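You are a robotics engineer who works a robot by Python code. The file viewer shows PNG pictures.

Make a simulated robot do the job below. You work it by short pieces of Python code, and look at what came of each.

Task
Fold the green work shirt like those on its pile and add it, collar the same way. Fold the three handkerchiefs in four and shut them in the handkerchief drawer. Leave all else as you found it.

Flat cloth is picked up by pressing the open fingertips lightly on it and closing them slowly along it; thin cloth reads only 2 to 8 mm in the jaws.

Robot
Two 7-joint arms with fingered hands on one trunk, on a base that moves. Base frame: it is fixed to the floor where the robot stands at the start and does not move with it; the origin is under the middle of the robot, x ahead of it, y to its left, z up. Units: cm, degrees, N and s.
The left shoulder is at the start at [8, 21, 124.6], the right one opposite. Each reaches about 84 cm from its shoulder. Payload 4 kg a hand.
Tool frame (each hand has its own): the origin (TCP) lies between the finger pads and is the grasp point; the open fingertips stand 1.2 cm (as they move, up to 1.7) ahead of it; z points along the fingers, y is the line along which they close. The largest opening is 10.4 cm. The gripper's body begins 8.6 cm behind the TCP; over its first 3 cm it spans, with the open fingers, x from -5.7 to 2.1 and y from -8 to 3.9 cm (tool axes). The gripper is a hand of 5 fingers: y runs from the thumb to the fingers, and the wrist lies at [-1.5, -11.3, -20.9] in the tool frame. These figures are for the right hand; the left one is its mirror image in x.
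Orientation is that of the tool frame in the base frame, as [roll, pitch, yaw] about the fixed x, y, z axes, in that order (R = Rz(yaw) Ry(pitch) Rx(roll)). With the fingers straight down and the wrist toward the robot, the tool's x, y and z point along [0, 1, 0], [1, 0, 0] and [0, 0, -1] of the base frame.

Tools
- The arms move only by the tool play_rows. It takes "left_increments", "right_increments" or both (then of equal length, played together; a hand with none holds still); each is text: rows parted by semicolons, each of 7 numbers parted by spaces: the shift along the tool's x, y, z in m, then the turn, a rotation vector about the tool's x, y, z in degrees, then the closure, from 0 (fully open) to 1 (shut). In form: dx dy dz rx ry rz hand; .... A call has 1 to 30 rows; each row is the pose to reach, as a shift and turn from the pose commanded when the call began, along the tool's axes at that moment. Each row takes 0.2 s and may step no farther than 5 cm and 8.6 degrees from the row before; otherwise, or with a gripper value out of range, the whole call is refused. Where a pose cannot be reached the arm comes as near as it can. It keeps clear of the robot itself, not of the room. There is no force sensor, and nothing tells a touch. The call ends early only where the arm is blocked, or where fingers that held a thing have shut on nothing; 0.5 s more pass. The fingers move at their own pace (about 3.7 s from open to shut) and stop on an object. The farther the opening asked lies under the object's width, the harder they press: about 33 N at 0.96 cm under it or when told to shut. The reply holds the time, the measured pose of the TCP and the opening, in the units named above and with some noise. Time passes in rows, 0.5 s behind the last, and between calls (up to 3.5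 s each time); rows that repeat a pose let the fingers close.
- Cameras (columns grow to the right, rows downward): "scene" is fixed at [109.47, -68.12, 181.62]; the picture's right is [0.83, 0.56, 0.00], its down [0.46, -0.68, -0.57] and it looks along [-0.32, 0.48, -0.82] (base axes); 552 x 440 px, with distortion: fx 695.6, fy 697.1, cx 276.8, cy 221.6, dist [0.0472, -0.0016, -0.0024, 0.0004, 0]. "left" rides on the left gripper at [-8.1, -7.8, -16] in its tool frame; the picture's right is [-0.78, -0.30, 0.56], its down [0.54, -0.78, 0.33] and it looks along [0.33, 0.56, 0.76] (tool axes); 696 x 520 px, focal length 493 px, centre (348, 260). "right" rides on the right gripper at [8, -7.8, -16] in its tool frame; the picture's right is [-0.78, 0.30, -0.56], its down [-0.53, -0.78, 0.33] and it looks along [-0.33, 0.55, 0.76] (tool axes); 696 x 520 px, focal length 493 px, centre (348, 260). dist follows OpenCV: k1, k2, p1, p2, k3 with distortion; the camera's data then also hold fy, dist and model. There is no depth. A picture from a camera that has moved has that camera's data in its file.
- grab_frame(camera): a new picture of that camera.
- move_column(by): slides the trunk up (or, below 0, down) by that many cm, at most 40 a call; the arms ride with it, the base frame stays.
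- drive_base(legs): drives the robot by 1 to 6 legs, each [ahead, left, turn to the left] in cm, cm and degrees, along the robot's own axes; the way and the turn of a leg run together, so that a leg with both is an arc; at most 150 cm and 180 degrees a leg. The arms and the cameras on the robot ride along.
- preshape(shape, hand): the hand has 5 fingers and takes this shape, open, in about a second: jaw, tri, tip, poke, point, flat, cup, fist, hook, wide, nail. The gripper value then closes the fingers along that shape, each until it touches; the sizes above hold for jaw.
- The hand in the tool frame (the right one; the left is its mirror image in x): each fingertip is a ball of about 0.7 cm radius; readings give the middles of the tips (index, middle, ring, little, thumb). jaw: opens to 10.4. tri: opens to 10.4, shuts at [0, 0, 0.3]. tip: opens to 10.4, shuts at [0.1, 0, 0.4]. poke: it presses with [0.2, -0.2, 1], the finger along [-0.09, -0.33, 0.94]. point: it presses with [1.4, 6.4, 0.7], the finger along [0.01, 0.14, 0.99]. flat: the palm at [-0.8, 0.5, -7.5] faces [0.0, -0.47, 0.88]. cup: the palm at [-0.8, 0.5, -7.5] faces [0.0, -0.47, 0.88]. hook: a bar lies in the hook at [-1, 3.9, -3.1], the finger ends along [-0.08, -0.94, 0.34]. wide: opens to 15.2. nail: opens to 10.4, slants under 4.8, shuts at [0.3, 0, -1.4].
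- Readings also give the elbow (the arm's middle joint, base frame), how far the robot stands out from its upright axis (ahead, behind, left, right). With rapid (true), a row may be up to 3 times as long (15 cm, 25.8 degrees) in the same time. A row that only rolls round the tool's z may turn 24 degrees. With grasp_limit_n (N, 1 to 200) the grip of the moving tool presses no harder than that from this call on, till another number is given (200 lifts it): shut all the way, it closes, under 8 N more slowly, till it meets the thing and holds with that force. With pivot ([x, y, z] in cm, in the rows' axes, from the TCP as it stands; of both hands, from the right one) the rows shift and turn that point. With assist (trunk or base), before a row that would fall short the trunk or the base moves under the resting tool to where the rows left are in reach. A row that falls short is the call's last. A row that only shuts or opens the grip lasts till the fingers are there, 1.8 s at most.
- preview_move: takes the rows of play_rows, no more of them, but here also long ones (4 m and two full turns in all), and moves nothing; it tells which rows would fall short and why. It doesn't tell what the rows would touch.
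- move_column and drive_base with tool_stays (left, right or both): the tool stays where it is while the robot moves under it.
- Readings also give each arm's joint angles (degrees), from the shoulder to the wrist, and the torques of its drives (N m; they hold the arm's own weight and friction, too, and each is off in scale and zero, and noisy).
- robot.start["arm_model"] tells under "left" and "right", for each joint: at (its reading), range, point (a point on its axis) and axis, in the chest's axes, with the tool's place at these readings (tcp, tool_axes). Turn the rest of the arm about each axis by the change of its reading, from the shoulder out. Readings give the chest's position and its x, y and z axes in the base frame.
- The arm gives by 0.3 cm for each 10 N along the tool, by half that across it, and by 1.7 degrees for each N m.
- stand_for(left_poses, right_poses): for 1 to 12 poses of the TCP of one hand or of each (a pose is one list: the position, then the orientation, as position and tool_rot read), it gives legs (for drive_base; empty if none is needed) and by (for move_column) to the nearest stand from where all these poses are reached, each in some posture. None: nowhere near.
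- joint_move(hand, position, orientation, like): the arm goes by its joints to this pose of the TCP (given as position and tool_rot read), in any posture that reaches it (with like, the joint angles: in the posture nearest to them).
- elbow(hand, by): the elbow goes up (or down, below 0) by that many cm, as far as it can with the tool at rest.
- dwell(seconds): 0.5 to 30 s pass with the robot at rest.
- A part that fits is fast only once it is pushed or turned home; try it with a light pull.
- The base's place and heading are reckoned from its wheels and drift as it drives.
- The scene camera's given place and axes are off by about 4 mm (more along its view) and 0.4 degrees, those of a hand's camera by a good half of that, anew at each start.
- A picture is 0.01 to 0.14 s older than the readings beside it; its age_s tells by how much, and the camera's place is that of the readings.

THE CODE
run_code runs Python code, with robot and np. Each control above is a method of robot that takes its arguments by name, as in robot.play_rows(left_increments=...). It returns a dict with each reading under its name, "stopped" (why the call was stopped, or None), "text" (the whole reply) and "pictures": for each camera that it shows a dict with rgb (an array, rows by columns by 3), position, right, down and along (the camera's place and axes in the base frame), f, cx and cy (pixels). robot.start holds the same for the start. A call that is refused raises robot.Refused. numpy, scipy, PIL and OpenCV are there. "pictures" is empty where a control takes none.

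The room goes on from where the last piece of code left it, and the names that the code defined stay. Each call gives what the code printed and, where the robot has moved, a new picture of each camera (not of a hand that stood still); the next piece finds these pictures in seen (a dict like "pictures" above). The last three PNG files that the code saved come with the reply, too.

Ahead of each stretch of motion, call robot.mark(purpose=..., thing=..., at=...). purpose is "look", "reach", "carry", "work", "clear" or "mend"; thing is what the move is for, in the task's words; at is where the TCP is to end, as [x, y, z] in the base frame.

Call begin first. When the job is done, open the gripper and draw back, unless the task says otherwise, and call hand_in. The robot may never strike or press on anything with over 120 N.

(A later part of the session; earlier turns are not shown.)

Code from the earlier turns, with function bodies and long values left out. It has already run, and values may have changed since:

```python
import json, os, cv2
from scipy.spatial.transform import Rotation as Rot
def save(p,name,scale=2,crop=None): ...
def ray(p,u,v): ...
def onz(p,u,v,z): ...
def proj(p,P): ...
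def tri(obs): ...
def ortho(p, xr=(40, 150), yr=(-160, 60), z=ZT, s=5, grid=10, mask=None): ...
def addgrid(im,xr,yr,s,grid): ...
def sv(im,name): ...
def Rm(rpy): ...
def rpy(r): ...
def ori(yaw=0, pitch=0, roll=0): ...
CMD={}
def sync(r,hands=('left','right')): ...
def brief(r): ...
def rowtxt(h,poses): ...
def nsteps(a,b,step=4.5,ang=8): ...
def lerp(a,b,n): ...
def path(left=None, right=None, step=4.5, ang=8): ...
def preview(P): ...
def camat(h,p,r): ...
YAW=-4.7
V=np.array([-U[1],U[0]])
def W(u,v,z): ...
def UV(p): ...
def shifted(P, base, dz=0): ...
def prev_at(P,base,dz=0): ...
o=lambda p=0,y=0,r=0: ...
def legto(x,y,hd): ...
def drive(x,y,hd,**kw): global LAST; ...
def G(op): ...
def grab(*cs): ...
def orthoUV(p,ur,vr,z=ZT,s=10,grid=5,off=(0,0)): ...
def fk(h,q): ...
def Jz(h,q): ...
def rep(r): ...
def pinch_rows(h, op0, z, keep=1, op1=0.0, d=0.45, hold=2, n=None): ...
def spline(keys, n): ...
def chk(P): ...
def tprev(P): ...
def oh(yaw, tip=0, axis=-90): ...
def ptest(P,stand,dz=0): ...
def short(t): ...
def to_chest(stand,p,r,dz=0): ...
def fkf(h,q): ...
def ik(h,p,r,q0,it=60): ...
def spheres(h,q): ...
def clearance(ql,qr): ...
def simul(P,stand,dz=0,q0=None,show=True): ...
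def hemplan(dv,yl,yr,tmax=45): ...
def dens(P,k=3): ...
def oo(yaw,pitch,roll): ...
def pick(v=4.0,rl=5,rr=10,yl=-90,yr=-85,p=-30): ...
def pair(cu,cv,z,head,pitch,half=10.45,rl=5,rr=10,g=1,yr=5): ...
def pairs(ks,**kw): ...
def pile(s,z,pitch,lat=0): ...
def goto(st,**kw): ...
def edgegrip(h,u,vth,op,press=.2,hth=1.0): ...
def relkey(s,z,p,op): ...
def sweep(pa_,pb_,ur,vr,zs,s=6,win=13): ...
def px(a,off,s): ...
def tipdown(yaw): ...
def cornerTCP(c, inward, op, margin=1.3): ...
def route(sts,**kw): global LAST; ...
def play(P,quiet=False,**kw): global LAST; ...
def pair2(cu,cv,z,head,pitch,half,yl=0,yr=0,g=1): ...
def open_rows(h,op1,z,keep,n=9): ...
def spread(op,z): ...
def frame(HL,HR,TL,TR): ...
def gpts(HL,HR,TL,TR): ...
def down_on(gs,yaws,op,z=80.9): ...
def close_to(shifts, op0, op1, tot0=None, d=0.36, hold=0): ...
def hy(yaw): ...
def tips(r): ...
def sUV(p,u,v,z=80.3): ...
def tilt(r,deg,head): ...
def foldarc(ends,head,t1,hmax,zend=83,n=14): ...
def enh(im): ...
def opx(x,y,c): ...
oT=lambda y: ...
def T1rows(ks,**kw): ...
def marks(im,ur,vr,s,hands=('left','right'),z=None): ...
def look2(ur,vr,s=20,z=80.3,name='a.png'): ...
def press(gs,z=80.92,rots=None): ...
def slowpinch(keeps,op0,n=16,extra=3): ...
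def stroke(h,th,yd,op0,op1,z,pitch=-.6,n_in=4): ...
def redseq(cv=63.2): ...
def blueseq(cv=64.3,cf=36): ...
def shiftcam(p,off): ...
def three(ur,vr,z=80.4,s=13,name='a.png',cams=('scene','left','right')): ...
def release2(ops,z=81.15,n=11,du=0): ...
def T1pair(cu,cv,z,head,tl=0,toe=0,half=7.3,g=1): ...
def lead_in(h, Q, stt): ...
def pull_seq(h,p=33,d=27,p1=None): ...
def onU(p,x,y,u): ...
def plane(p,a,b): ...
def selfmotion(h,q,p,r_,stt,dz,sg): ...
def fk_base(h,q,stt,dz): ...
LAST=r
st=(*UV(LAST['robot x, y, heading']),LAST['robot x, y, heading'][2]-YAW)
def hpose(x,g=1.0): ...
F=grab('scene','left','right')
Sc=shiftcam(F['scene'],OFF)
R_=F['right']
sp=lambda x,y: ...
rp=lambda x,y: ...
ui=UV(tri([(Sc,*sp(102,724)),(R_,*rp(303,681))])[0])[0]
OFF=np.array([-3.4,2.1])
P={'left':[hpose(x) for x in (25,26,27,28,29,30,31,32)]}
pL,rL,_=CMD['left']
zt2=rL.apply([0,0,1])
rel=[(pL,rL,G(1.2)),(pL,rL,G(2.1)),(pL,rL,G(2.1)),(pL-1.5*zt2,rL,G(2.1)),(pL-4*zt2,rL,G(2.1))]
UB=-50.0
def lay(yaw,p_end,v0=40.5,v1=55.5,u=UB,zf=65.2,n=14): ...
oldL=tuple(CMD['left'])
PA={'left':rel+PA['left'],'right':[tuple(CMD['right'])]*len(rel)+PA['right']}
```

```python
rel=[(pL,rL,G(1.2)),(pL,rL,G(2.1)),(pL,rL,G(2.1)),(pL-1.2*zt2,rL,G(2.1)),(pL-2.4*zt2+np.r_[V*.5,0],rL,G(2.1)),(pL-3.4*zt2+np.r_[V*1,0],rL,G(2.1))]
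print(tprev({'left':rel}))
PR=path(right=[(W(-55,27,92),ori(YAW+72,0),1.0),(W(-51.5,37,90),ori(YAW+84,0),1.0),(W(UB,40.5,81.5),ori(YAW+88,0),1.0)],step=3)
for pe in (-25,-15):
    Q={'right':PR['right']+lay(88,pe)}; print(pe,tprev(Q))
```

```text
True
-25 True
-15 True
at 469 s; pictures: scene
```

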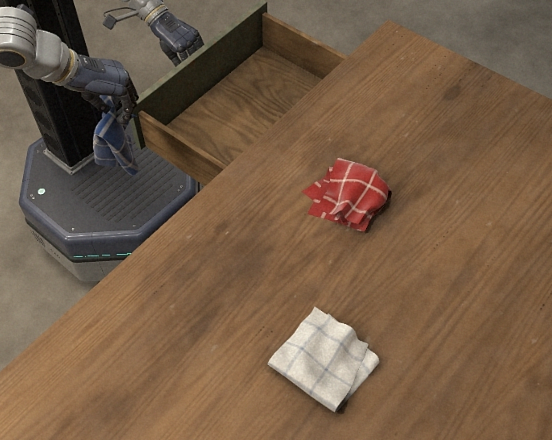

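```python
robot.mark(purpose='clear',thing='handkerchief drawer, handle',at=rel[-1][0].round(1).tolist())
r=play({'left':rel},quiet=True); tips(r)
D0=grab('right')['right']
robot.mark(purpose='carry',thing='blue handkerchief, into the drawer',at=W(UB,55.5,67.5).round(1).tolist())
r=play(PR,quiet=True); tips(r)
F=grab('scene','right'); D1=F['right']
sv(np.hstack([orthoUV(p,(-72,-36),(30,76),z=65.2,s=15) for p in (D0,D1)]),'a.png')
```

```text
l op 2.22 z 70.2 i [1.69, 0.44] m [1.79, 0.29] t [-1.87, 0.3] | r op 0.93 z 91.9 i [0.95, 0.36] m [0.99, 0.29] t [-0.53, 0.02]
l op 2.22 z 70.2 i [1.69, 0.44] m [1.79, 0.29] t [-1.87, 0.3] | r op 0.93 z 81.44 i [0.95, 0.36] m [0.99, 0.29] t [-0.53, 0.02]
at 477 s; pictures: scene, right, left, a.png
```

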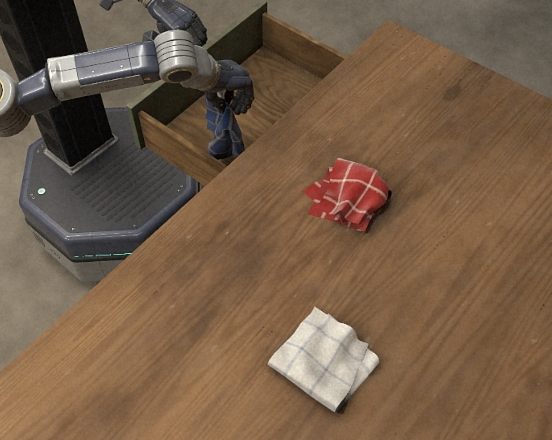

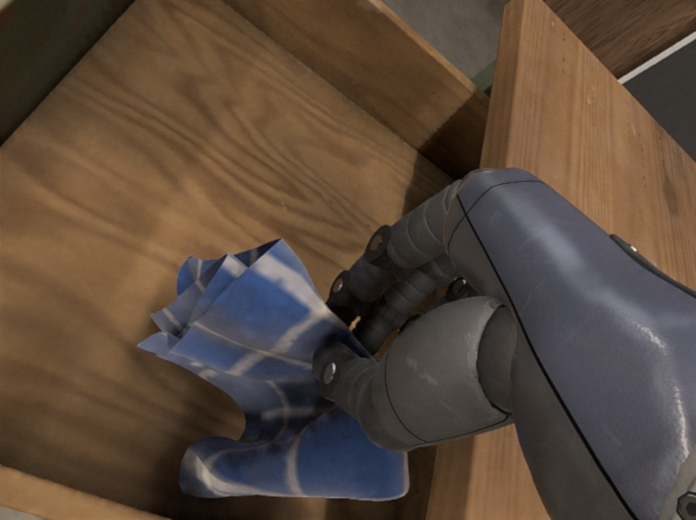

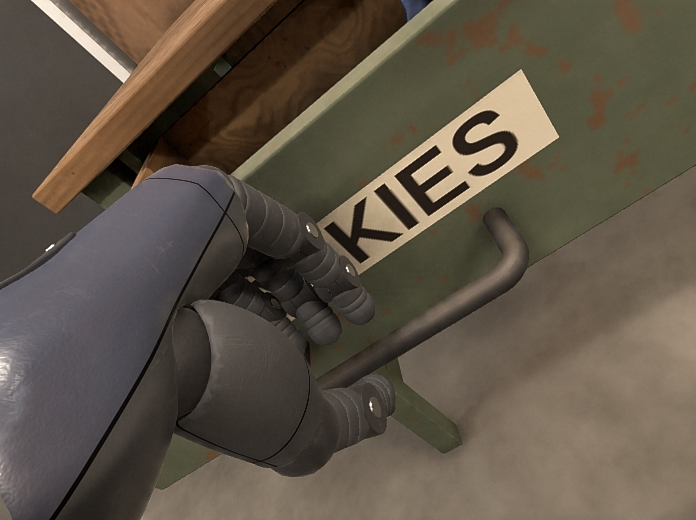

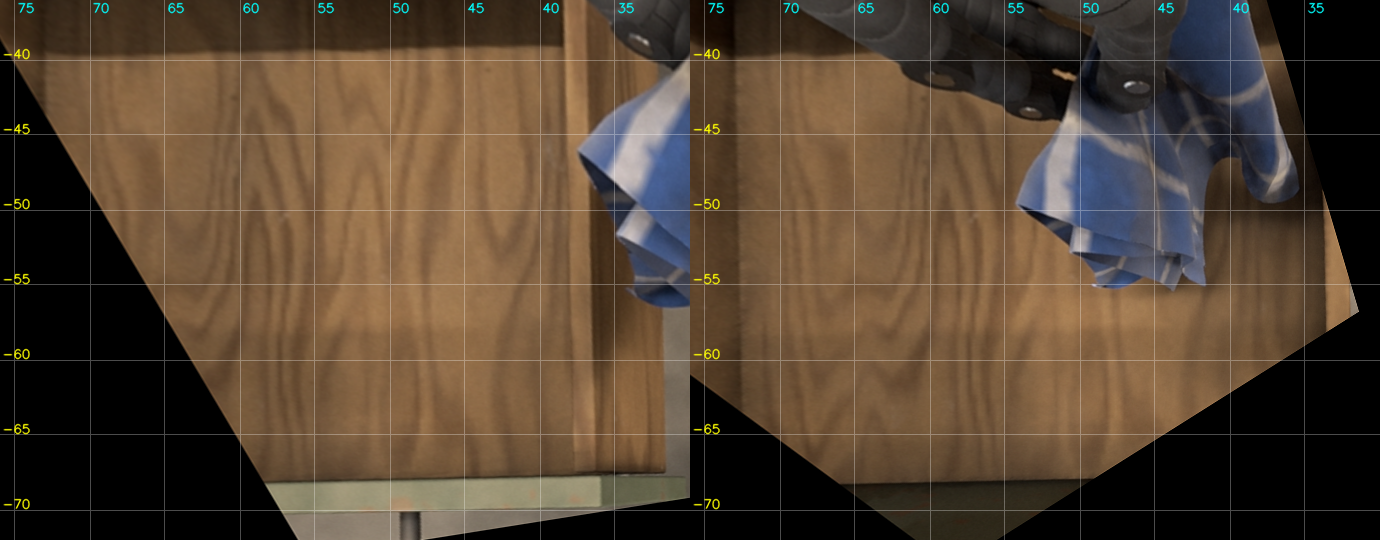

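```python
best=[]
for z in np.arange(64.4,66.1,.1):
    a,b=[cv2.cvtColor(orthoUV(p,(-66,-45),(52,64),z=z,s=15,grid=0),cv2.COLOR_RGB2GRAY).astype('f4') for p in (D0,D1)]
    a,b=[x-cv2.GaussianBlur(x,(0,0),8) for x in (a,b)]; a=a[:, :140]; b=b[:, :140]
    best.append((round(float((a*b).sum()/np.sqrt((a*a).sum()*(b*b).sum())),2),round(z,1)))
print(sorted(best)[-4:])
P={'right':lay(88,-25,v0=40.5,v1=56,n=16)}; chk(P)
r=play(P,quiet=True); tips(r)
F=grab('scene','right'); save(F['scene'],'a.png',6,(160,20,340,180))
```

```text
[(0.64, np.float64(65.2)), (0.65, np.float64(64.9)), (0.65, np.float64(65.1)), (0.66, np.float64(65.0))]
right max step 2.16 max turn 2.58 min z 67.5
l op 2.22 z 70.18 i [1.69, 0.44] m [1.79, 0.29] t [-1.87, 0.3] | r op 0.93 z 67.43 i [0.95, 0.36] m [0.99, 0.29] t [-0.53, 0.02]
at 482 s; pictures: scene, right, a.png
```

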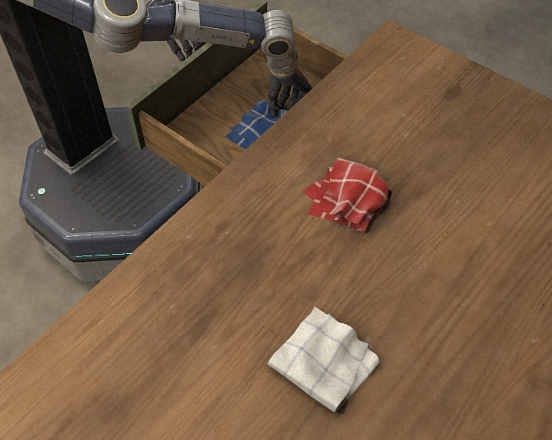

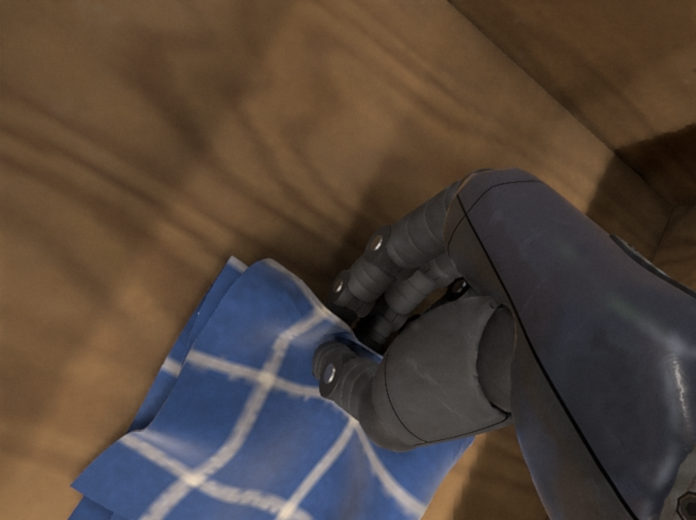

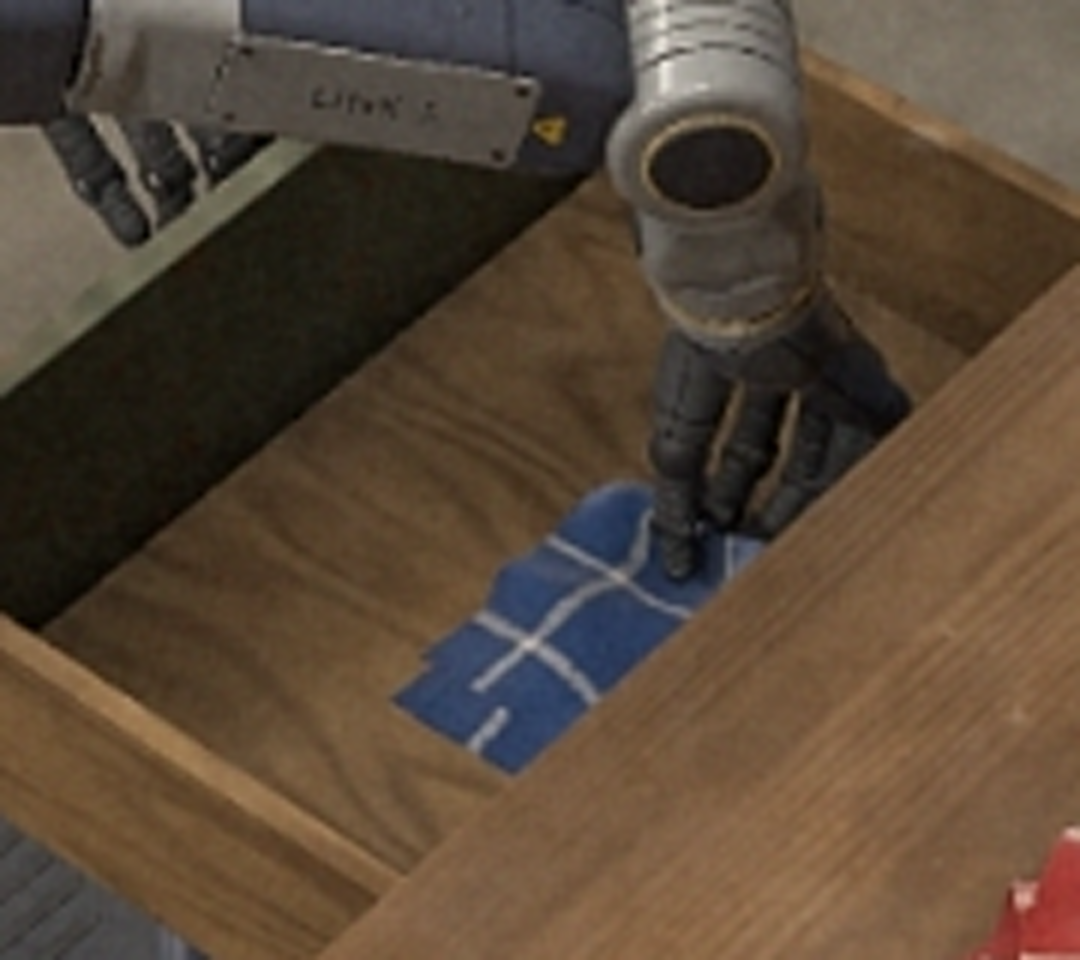

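```python
def letgo(h,op1=4.2,dz=-.5,n=7):
    p0,r0,_=CMD[h]; y=r0.apply([0,1,0]); op0=LAST[h+'_opening']; p0=p0+[0,0,dz]; rows=[(p0,r0,1.0)]
    for k in range(1,n+1):
        d=(op1-op0)*k/n; sh=np.r_[y[:2]*d/2,abs(y[2])*d/2] if y[2]<=0 else np.r_[-y[:2]*d/2,abs(y[2])*d/2]
        rows.append((p0+sh,r0,G(op0+d)))
    return rows
robot.mark(purpose='clear',thing='blue handkerchief',at=W(-52,48,84).round(1).tolist())
rows=letgo('right'); p,r_,g=rows[-1]
k1=(p+[0,0,4],r_,g); k2=(W(-51.5,50,78),ori(YAW+88,-8),g); 
rows+=lerp(rows[-1],k1,3)+lerp(k1,k2,4)
assert tprev({'right':rows}); r=play({'right':rows},quiet=True); tips(r)
F=grab('scene','right'); save(F['scene'],'a.png',6,(160,20,340,180)); sv(orthoUV(F['right'],(-62,-38),(38,66),z=66,s=28),'b.png')
```

```text
l op 2.22 z 70.2 i [1.69, 0.44] m [1.79, 0.29] t [-1.87, 0.3] | r op 4.05 z 78.02 i [2.82, 0.46] m [2.82, 0.44] t [-2.83, 0.35]
at 485 s; pictures: scene, right, a.png, b.png
```

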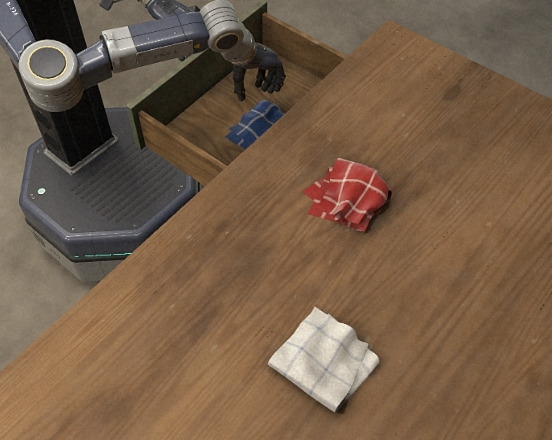

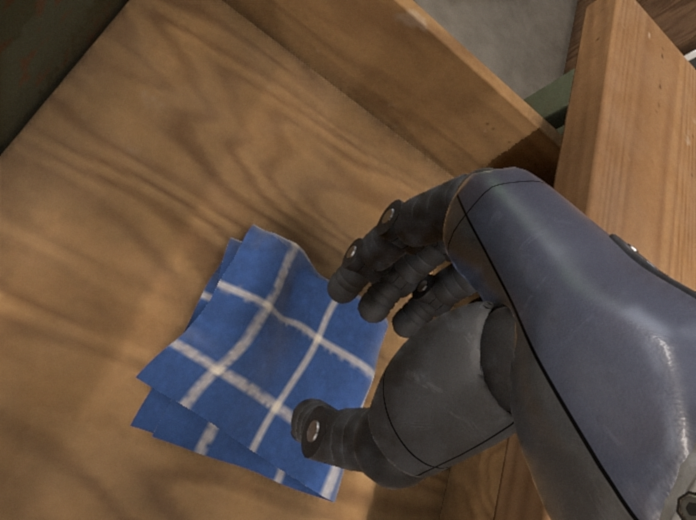

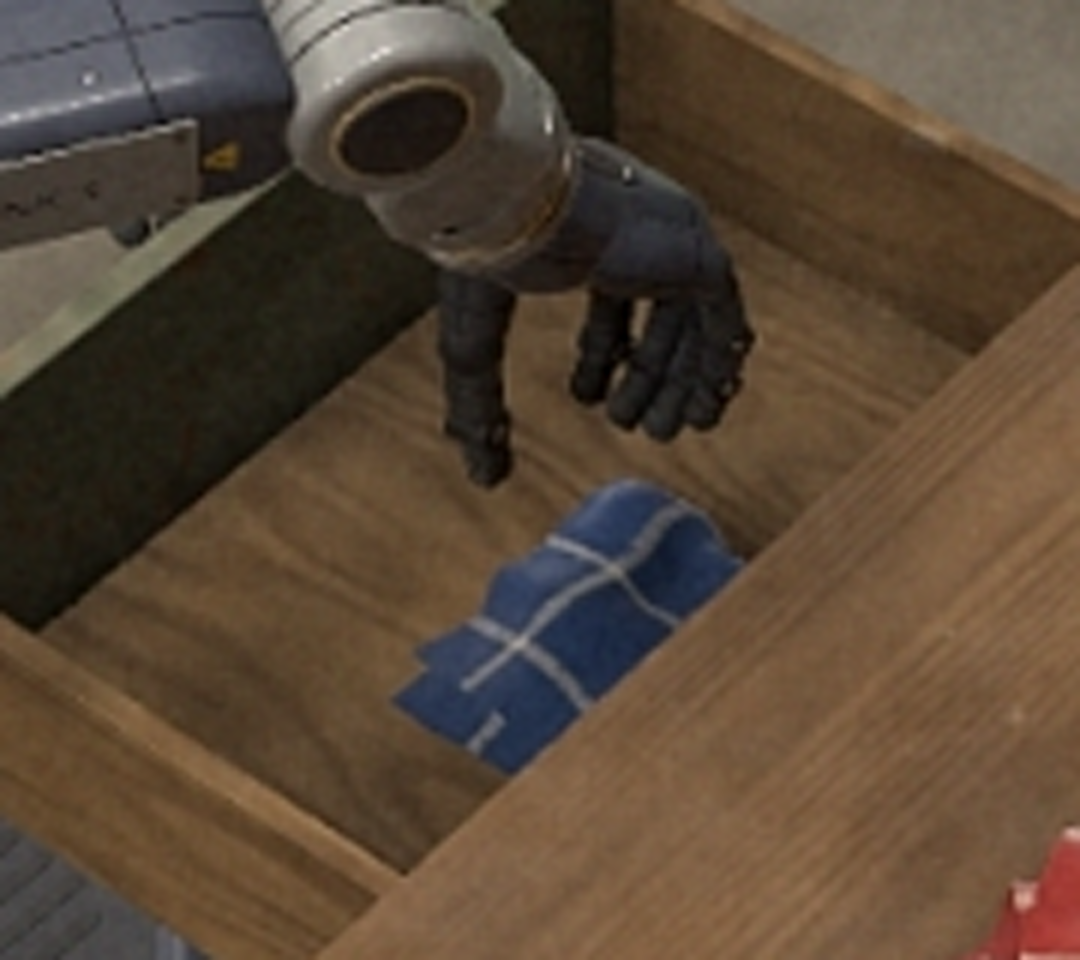

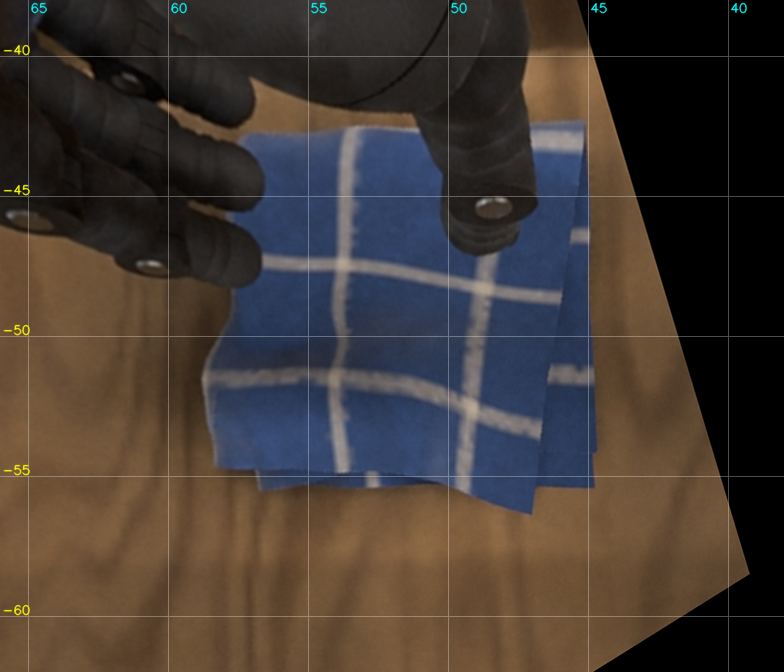

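```python
robot.mark(purpose='reach',thing='red and white handkerchiefs, folded edges',at=W(-19,45,81).round(1).tolist())
r=robot.move_column(by=15); LAST=r; sync(r); brief(r)
st=(*UV(LAST['robot x, y, heading']),LAST['robot x, y, heading'][2]-YAW)
F=grab('scene'); sv(orthoUV(F['scene'],(-32,8),(0,52),z=80.8,s=20,off=-OFF),'a.png')
print({h:(UV(CMD[h][0]),CMD[h][0][2]) for h in CMD})
for name,wl in {'a':[(W(-68,57,89),ori(YAW-10,10),G(3)),(W(-60,66,92),ori(YAW-45,0),G(4)),(W(-57,68,92),ori(YAW-70,0),G(5))],
                'b':[(W(-60,56,88),ori(YAW,20),G(3)),(W(-55,62,91),ori(YAW-30,5),G(4)),(W(-57,68,92),ori(YAW-70,0),G(5))],
                'c':[(W(-70,62,88),ori(YAW-25,5),G(3)),(W(-63,66,91),ori(YAW-60,0),G(4)),(W(-57,68,92),ori(YAW-80,0),G(5))]}.items():
    P=path(left=wl,right=[(W(-50,38,93),ori(YAW+88,-3),G(4.5)),(W(-48,32,92),ori(YAW+88,0),G(4.5)),(W(-47,29,91),ori(YAW+88,0),G(4.5))],step=3)
    print(name,tprev(P)); 
    if name=='a': simul({h:P[h][::3]+[P[h][-1]] for h in P},st,show=True)
```

```text
t 487.4 stopped None base [-4.98, 10.96, -5.4] chest [-4.9, 11.26, 124.46]
  left [19.82, 23.76, 85.12] [159.8, 0.2, 85.2] open 2.22 q [-31.6, -60.5, -14.6, 124.8, 98.7, 40.4, -90.0] elb [-16.5, 48.0, 111.4]
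  right [43.27, 18.08, 92.87] [-172.0, -0.2, 173.3] open 4.05 q [3.1, 72.8, -83.8, 66.1, 85.9, -62.8, -29.9] elb [28.9, -16.6, 115.4]
{'left': (array([-75.24,  53.78]), np.float64(85.12)), 'right': (array([-51.4 ,  50.04]), np.float64(92.87))}
left hand would fall short: row 6, 7, 8, 9, 10, 11, 12, 13, 14 (row 6: joint 2, 5 at its end (1 is at the shoulder); short by 1.8 cm and 5.0 degrees; another posture of the arm reaches the last pose; with assist the robot looks for a place from which the rows are in reach)
a False
0 {'left': (np.float64(0.0), [-33, -60, -9, 128, 112, 37, -100], [-15.0, 36.0, -13.0]), 'right': (np.float64(0.0), [8, 72, -84, 69, 86, -63, -32], [36.0, -27.0, -10.0])} (np.float64(18.2), 'fing', 'fing')
1 {'left': (np.float64(0.0), [-54, -56, 16, 135, 154, 44, -125], [-8.0, 42.0, -15.0]), 'right': (np.float64(0.0), [22, 69, -84, 76, 89, -64, -40], [33.0, -33.0, -11.0])} (np.float64(18.2), 'fing', 'fing')
2 {'left': (np.float64(28.3), [-87, -64, 48, 138, 162, 23, -93], [5.0, 49.0, -12.0]), 'right': (np.float64(0.0), [29, 67, -83, 76, 92, -66, -49], [31.0, -36.0, -12.0])} (np.float64(10.4), 'fing', 'fing')
3 {'left': (np.float64(0.0), [-85, -64, 79, 112, 80, -57, -31], [3.0, 48.0, -13.0]), 'right': (np.float64(0.0), [34, 66, -82, 74, 95, -68, -57], [29.0, -38.0, -13.0])} (np.float64(26.6), 'fing', 'fing')
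4 {'left': (np.float64(0.0), [-94, -64, 87, 98, 94, -68, -56], [8.0, 48.0, -13.0]), 'right': (np.float64(0.0), [35, 65, -82, 71, 96, -69, -61], [29.0, -38.0, -13.0])} (np.float64(29.0), 'fing', 'fing')
5 {'left': (np.float64(0.0), [-98, -64, 90, 93, 97, -73, -63], [9.0, 48.0, -13.0]), 'right': (np.float64(0.0), [36, 65, -82, 70, 96, -69, -62], [29.0, -38.0, -13.0])} (np.float64(29.9), 'fing', 'fing')
left hand would fall short: row 8, 9, 10, 11, 12, 13, 14, 15, 16, 17 (row 8: joint 2, 5 at its end (1 is at the shoulder); short by 1.2 cm and 5.0 degrees; another posture of the arm reaches the last pose; with assist the robot looks for a place from which the rows are in reach)
b False
left hand would fall short: row 4, 5, 6, 7, 8, 9, 10, 11, 12, 13 (row 4: joint 2, 5 at its end (1 is at the shoulder); short by 1.7 cm and 5.0 degrees; another posture of the arm reaches the last pose; with assist the robot looks for a place from which the rows are in reach)
c False
at 487 s; pictures: scene, right, left, a.png
```

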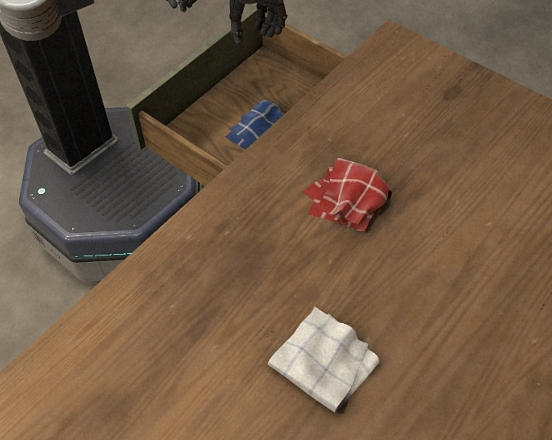

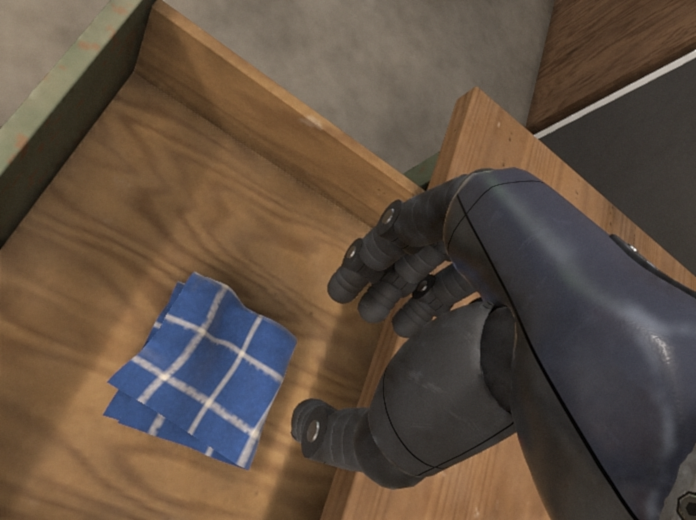

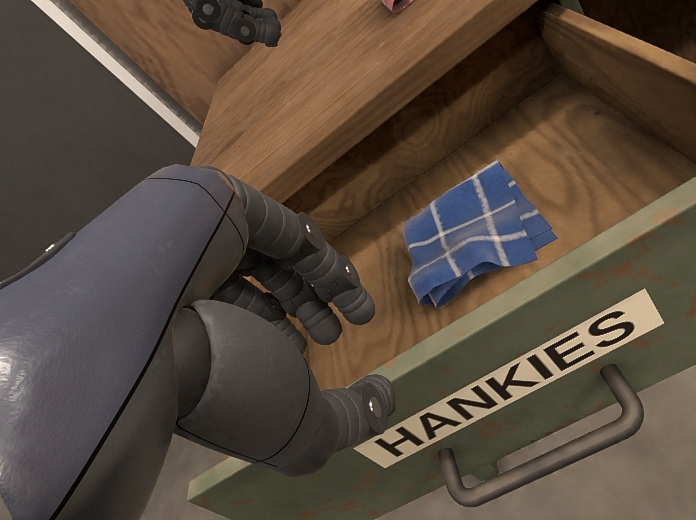

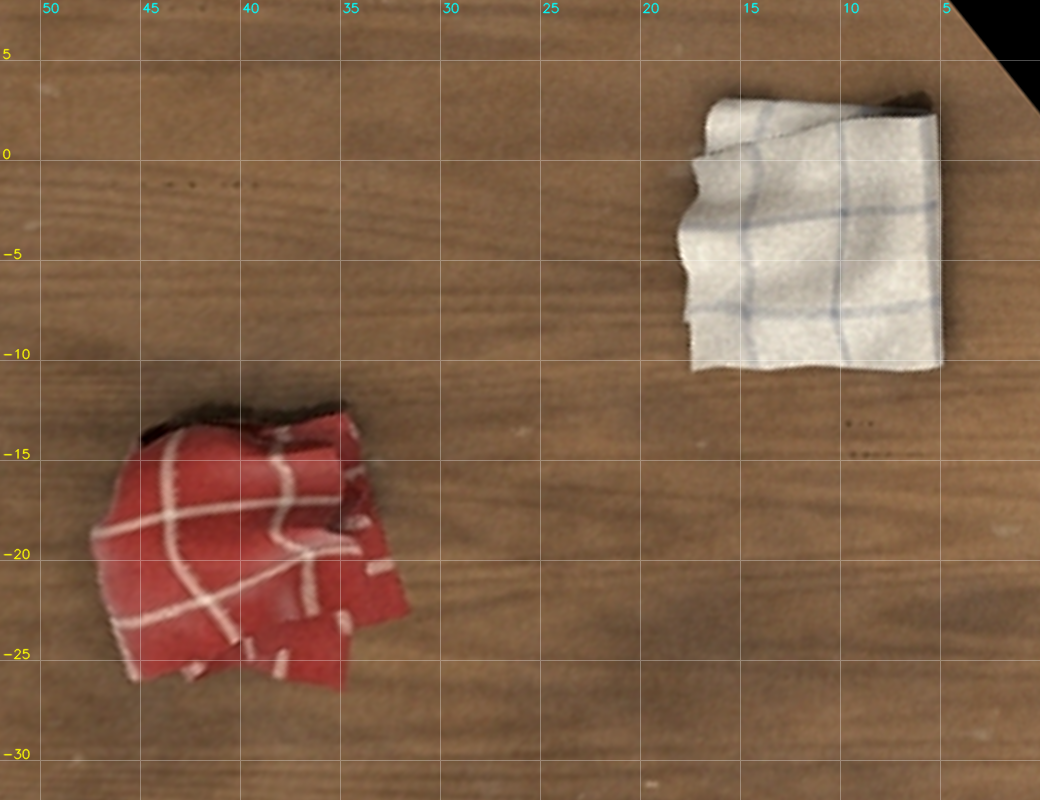

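```python
P=path(left=[(W(-70,57,93),ori(YAW-5,14),G(4))],right=[(W(-47,29,91),ori(YAW+88,0),G(4.5))],step=3.2)
print(tprev(P))
q=np.array(LAST['left_joint angles'],float)
for p,r_,g in P['left']: q,e=ik('left',*to_chest(st,p,r_),q,100)
print(q.round(),e)
def sweep(q0,q1):
    out=[]
    for t in np.linspace(0,1,9):
        qq=q0+(q1-q0)*t; p,r_=fk_base('left',qq,st,0); b=W(st[0],st[1],124.55); Rz=Rot.from_euler('z',YAW+st[2],degrees=True)
        low=min((Rz.apply(s[0])+b)[2]-s[1] for s in spheres('left',qq)); out.append((tuple(float(x) for x in UV(p).round()),round(float(p[2])),round(float(low))))
    return out
for tgt,rr in [(W(-57,68,93),ori(YAW-75,0)),(W(-55,66,93),ori(YAW-45,0))]:
    for seed in ([70,40,-70,95,70,-95,-70],[40,60,-60,90,80,-95,-50],[-60,-50,70,100,80,-80,-50]):
        q1,e=ik('left',*to_chest(st,tgt,rr),seed,300); print(q1.round(),round(e,2)); print('  ',sweep(q,q1))
```

```text
True
[ -51.  -60.   15.  144.  153.   49. -124.] 0.0026971949369682534
[ 74.  44. -63.  92.  77. -98. -68.] 0.01
   [((-70.0, 57.0), 93, 91), ((-64.0, 50.0), 96, 94), ((-59.0, 45.0), 103, 96), ((-55.0, 42.0), 111, 92), ((-54.0, 39.0), 117, 90), ((-53.0, 38.0), 116, 90), ((-51.0, 40.0), 110, 91), ((-51.0, 51.0), 100, 93), ((-57.0, 68.0), 93, 91)]
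[ 74.  44. -63.  92.  77. -98. -68.] 0.02
   [((-70.0, 57.0), 93, 91), ((-64.0, 50.0), 96, 94), ((-59.0, 45.0), 103, 96), ((-55.0, 42.0), 111, 92), ((-54.0, 39.0), 117, 90), ((-53.0, 38.0), 117, 90), ((-51.0, 40.0), 110, 91), ((-51.0, 51.0), 100, 93), ((-57.0, 68.0), 93, 91)]
[-101.  -58.   99.   92.   92.  -84.  -66.] 0.0
   [((-70.0, 57.0), 93, 91), ((-64.0, 57.0), 95, 93), ((-60.0, 55.0), 97, 95), ((-58.0, 54.0), 98, 96), ((-57.0, 54.0), 97, 95), ((-57.0, 55.0), 95, 94), ((-57.0, 59.0), 94, 92), ((-56.0, 63.0), 93, 91), ((-57.0, 68.0), 93, 91)]
[ 77.  35. -64. 104.  60. -88. -40.] 0.0
   [((-70.0, 57.0), 93, 91), ((-65.0, 51.0), 97, 94), ((-59.0, 47.0), 104, 97), ((-56.0, 44.0), 112, 93), ((-55.0, 41.0), 118, 91), ((-53.0, 39.0), 117, 90), ((-51.0, 41.0), 111, 90), ((-51.0, 50.0), 102, 92), ((-55.0, 66.0), 93, 91)]
[ 77.  35. -65. 104.  60. -87. -39.] 0.0
   [((-70.0, 57.0), 93, 91), ((-65.0, 51.0), 97, 94), ((-59.0, 47.0), 104, 97), ((-56.0, 44.0), 112, 93), ((-55.0, 41.0), 118, 91), ((-53.0, 39.0), 118, 90), ((-51.0, 41.0), 112, 90), ((-51.0, 50.0), 102, 92), ((-55.0, 66.0), 93, 91)]
[-96. -52.  96. 104.  73. -72. -32.] 0.04
   [((-70.0, 57.0), 93, 91), ((-64.0, 56.0), 97, 94), ((-60.0, 54.0), 100, 98), ((-58.0, 52.0), 101, 99), ((-58.0, 51.0), 101, 99), ((-57.0, 52.0), 99, 97), ((-56.0, 55.0), 96, 94), ((-55.0, 60.0), 94, 92), ((-55.0, 66.0), 93, 91)]
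at 487 s; pictures: scene
```

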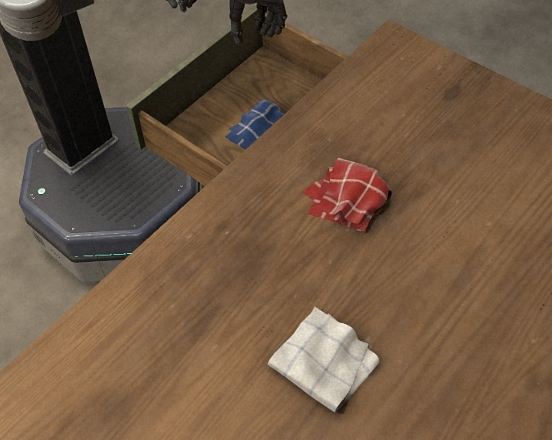

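```python
q=np.array(LAST['left_joint angles'],float); tgt,rr=W(-57,68,93),ori(YAW-75,0)
q1,e=ik('left',*to_chest(st,tgt,rr),[70,40,-70,95,70,-95,-70],300); print(sweep(q,q1))
P=path(right=[(W(-51,20,91),ori(YAW+88,0),G(4.5))],step=4); print(tprev(P))
qr=np.array(LAST['right_joint angles'],float)
for p,r_,g in P['right']: qr,e=ik('right',*to_chest(st,p,r_),qr,100)
print([clearance(q+(q1-q)*t,qr) for t in np.linspace(0,1,9)])
```

```text
[((-75.0, 54.0), 85, 83), ((-69.0, 43.0), 89, 86), ((-62.0, 36.0), 95, 92), ((-57.0, 33.0), 101, 92), ((-54.0, 32.0), 105, 90), ((-52.0, 35.0), 105, 90), ((-50.0, 42.0), 101, 91), ((-51.0, 53.0), 96, 93), ((-57.0, 68.0), 93, 91)]
True
[(np.float64(30.6), 'cam', 'upper'), (np.float64(23.6), 'fing', 'fing'), (np.float64(13.3), 'fing', 'fing'), (np.float64(8.2), 'fing', 'fing'), (np.float64(8.1), 'fing', 'fing'), (np.float64(9.6), 'fing', 'fing'), (np.float64(13.8), 'fing', 'fing'), (np.float64(23.9), 'fing', 'fing'), (np.float64(32.4), 'upper', 'upper')]
at 487 s; pictures: scene
```

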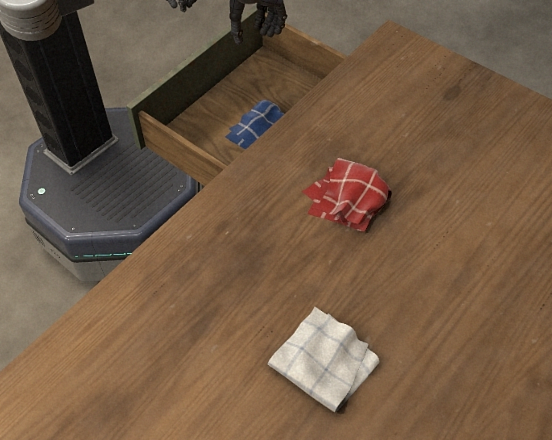

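```python
r=play(P,quiet=True)
try:
    r=robot.joint_move(hand='left',position=tgt.round(2).tolist(),orientation=rr.as_euler('xyz',degrees=True).round(2).tolist(),like=q1.round(1).tolist()); LAST=r; sync(r); brief(r)
except robot.Refused as ex: print('refused',ex)
```

```text
t 494.5 stopped None base [-4.98, 10.96, -5.4] chest [-4.82, 11.18, 124.53]
  left [39.13, 36.42, 93.0] [179.8, 0.1, 10.4] open 2.22 q [74.0, 45.0, -64.3, 91.9, 78.5, -97.0, -67.1] elb [10.6, 51.2, 102.7]
  right [41.18, -11.95, 91.13] [-180.0, 0.1, 173.1] open 4.41 q [53.5, 64.1, -84.3, 78.5, 97.7, -75.0, -69.5] elb [13.1, -34.5, 111.2]
at 494 s; pictures: scene, right, left
```

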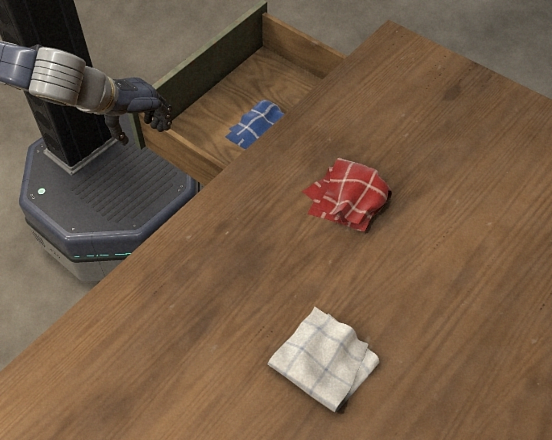

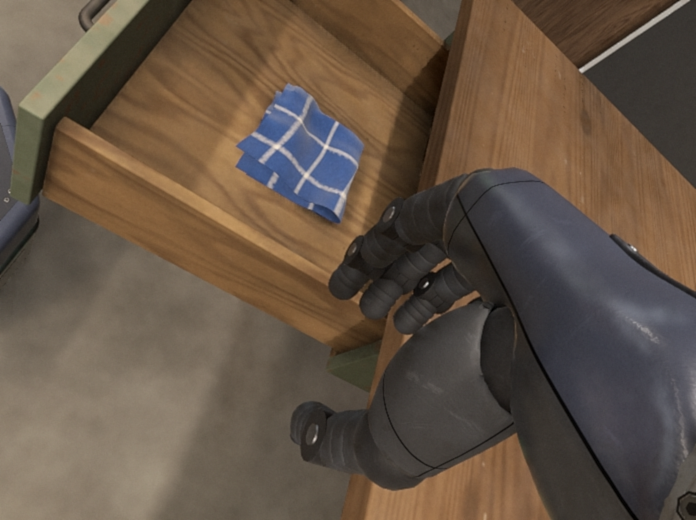

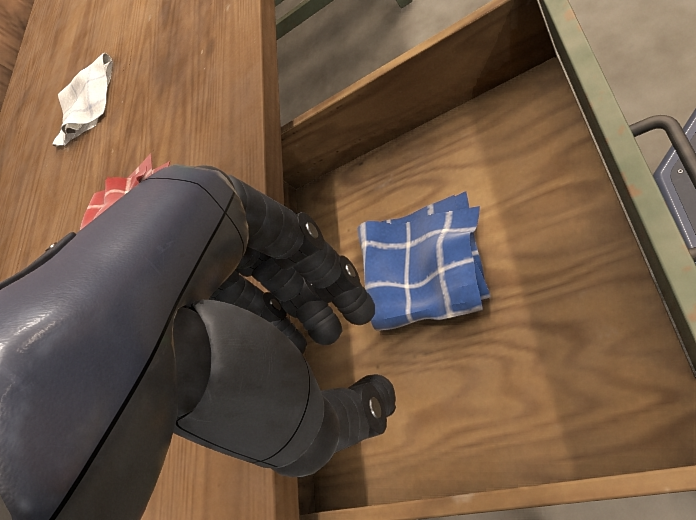

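```python
r=route([(-81,20,0),(-60.5,17,0)])
st=(*UV(LAST['robot x, y, heading']),LAST['robot x, y, heading'][2]-YAW); print({h:(UV(CMD[h][0]),CMD[h][0][2]) for h in CMD})
F=grab('scene','left','right'); FA=F
sv(np.hstack([orthoUV(F[c],(-32,8),(0,52),z=80.8,s=13) for c in ('left','right')]),'a.png')
```

```text
t 498.4 stopped None base [31.33, -13.72, -4.4] chest [31.72, -13.72, 124.53]
  left [75.29, 12.27, 93.03] [179.9, 0.1, 11.4] open 2.22 q [73.9, 45.0, -64.2, 91.9, 78.6, -97.0, -67.1] elb [46.5, 26.5, 102.7]
  right [78.09, -36.04, 91.15] [-180.0, 0.1, 174.1] open 4.41 q [53.5, 64.1, -84.3, 78.6, 97.8, -75.0, -69.4] elb [50.4, -59.1, 111.2]
stand [-60.7   17.36] 0.3
{'left': (array([-19.01,  46.87]), np.float64(93.03)), 'right': (array([-12.27,  -1.05]), np.float64(91.15))}
at 498 s; pictures: scene, right, left, a.png
```

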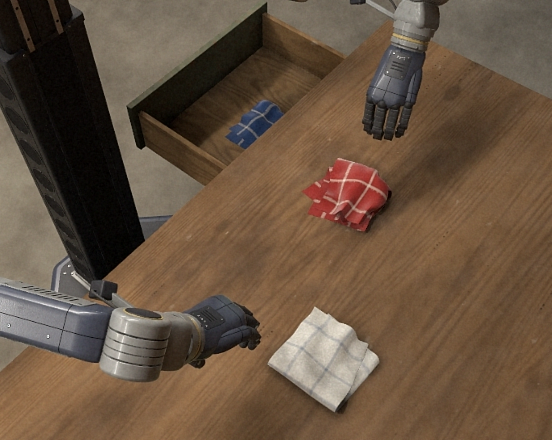

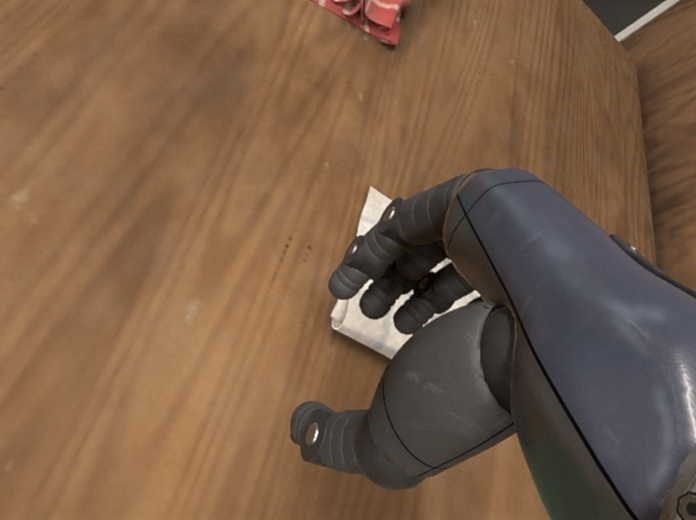

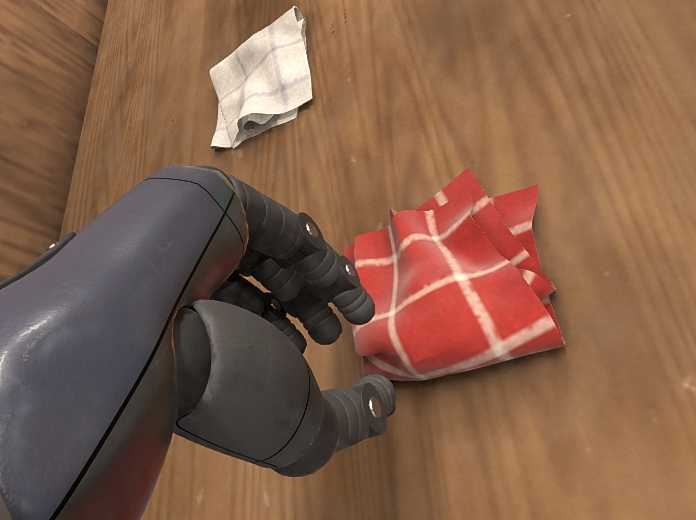

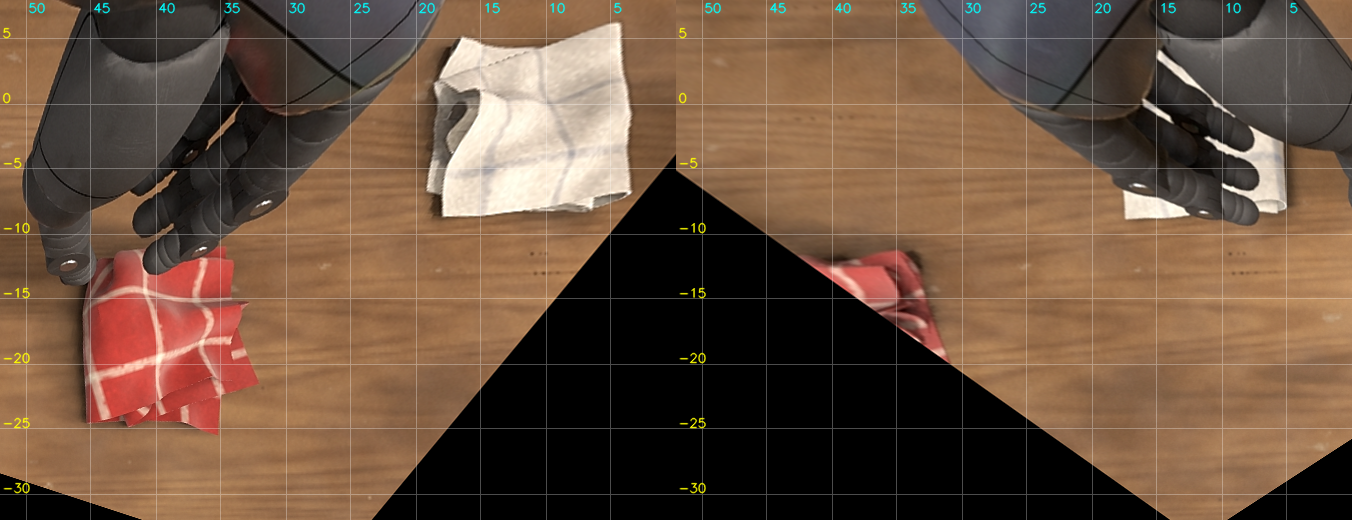

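```python
OFF=np.array([-2.3,2.5])
oLr=ori(YAW-90,0.2); oRw=ori(YAW+90,0.2)
P=path(left=[(W(-18.2,45.4,87),oLr,G(5.2))],right=[(W(-7,3,88.5),ori(YAW+89,0),G(4.2)),(W(-2.4,5.8,86),oRw,G(4.2))][1:],step=2.2)
assert tprev(P); r=play(P,quiet=True); tips(r)
F=grab('left','right')
sv(np.hstack([marks(orthoUV(F['left'],(-30,-6),(28,54),z=81,s=26),(-30,-6),(28,54),26,('left',)),marks(orthoUV(F['right'],(-14,10),(-3,23),z=81,s=26),(-14,10),(-3,23),26,('right',))]),'a.png')
```

```text
l op 5.04 z 86.91 i [3.22, 0.37] m [3.3, 0.38] t [-3.34, 0.3] | r op 4.2 z 85.98 i [2.77, 0.4] m [2.84, 0.42] t [-2.91, 0.3]
at 500 s; pictures: scene, right, left, a.png
```

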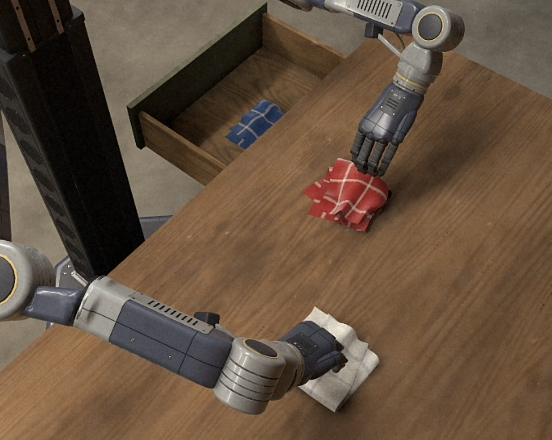

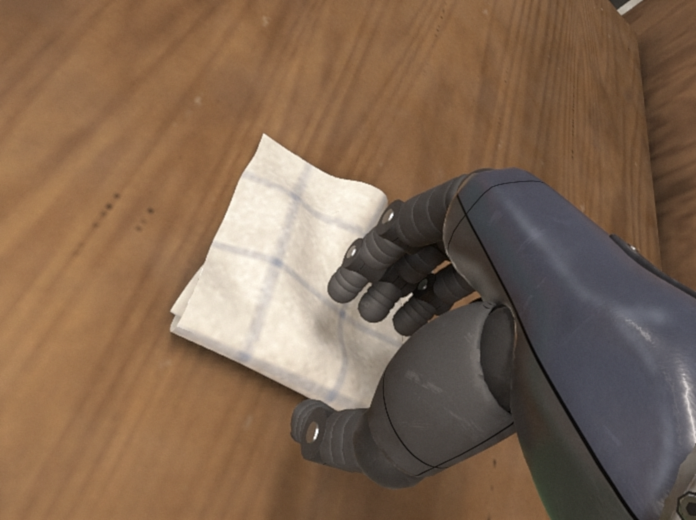

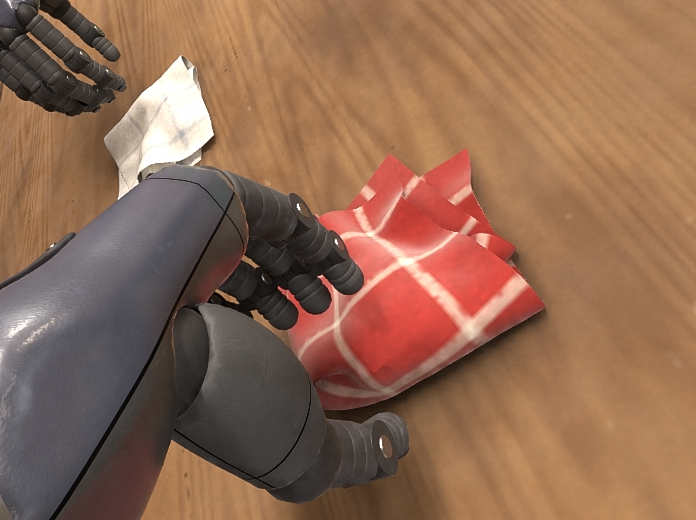

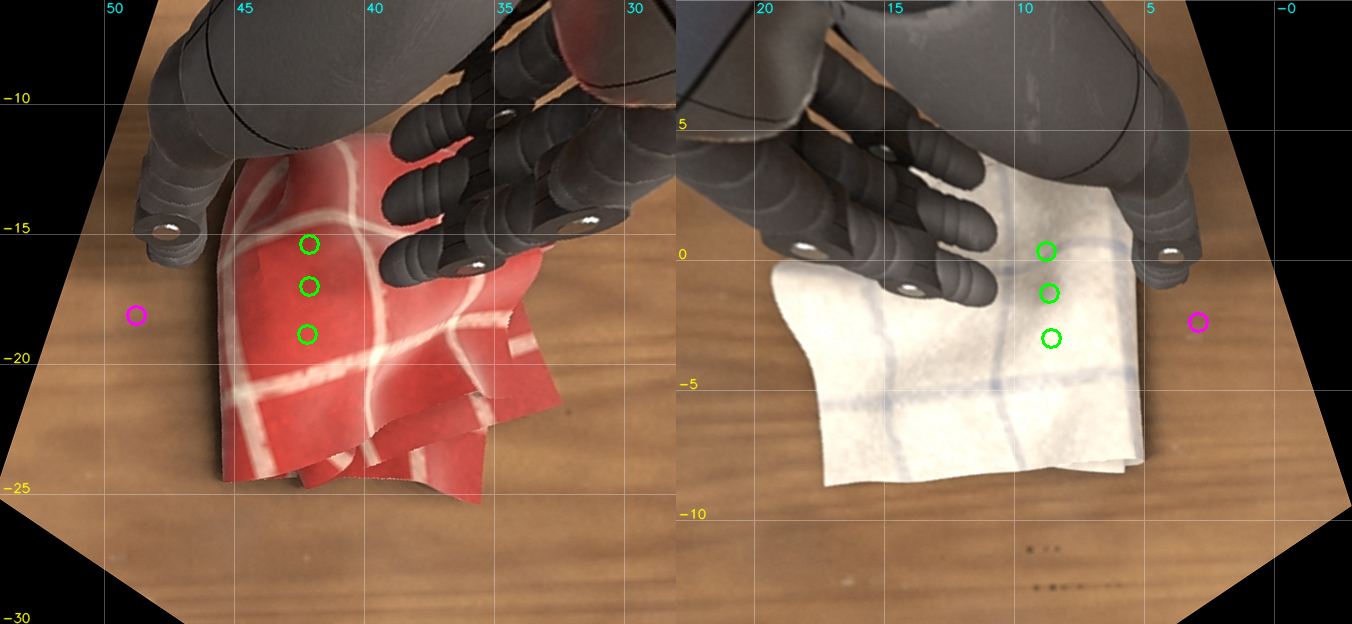

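```python
P={}
for h,g in (('left',(-18.3,45.2)),('right',(-2.3,5.7))):
    c=tuple(CMD[h]); P[h]=lerp(c,(W(*g,82.6),c[1],c[2]),3)+[(W(*g,z),c[1],c[2]) for z in (81.7,81.15)]
r=play(P,quiet=True); tips(r)
r=play({'left':pinch_rows('left',5.2,81.15,keep=.8,op1=2.0,n=9,hold=1),'right':pinch_rows('right',4.2,81.15,keep=.8,op1=1.8,n=9,hold=1)},quiet=True,grasp_limit_n=4); tips(r)
```

```text
l op 5.1 z 81.32 i [3.22, 0.37] m [3.26, 0.29] t [-3.33, 0.24] | r op 4.2 z 81.31 i [2.77, 0.4] m [2.84, 0.42] t [-2.91, 0.3]
l op 2.19 z 81.29 i [1.52, 0.33] m [1.72, 0.25] t [-1.28, 0.17] | r op 2.19 z 81.28 i [1.7, 0.36] m [1.77, 0.35] t [-1.44, 0.17]
at 504 s; pictures: scene, right, left
```

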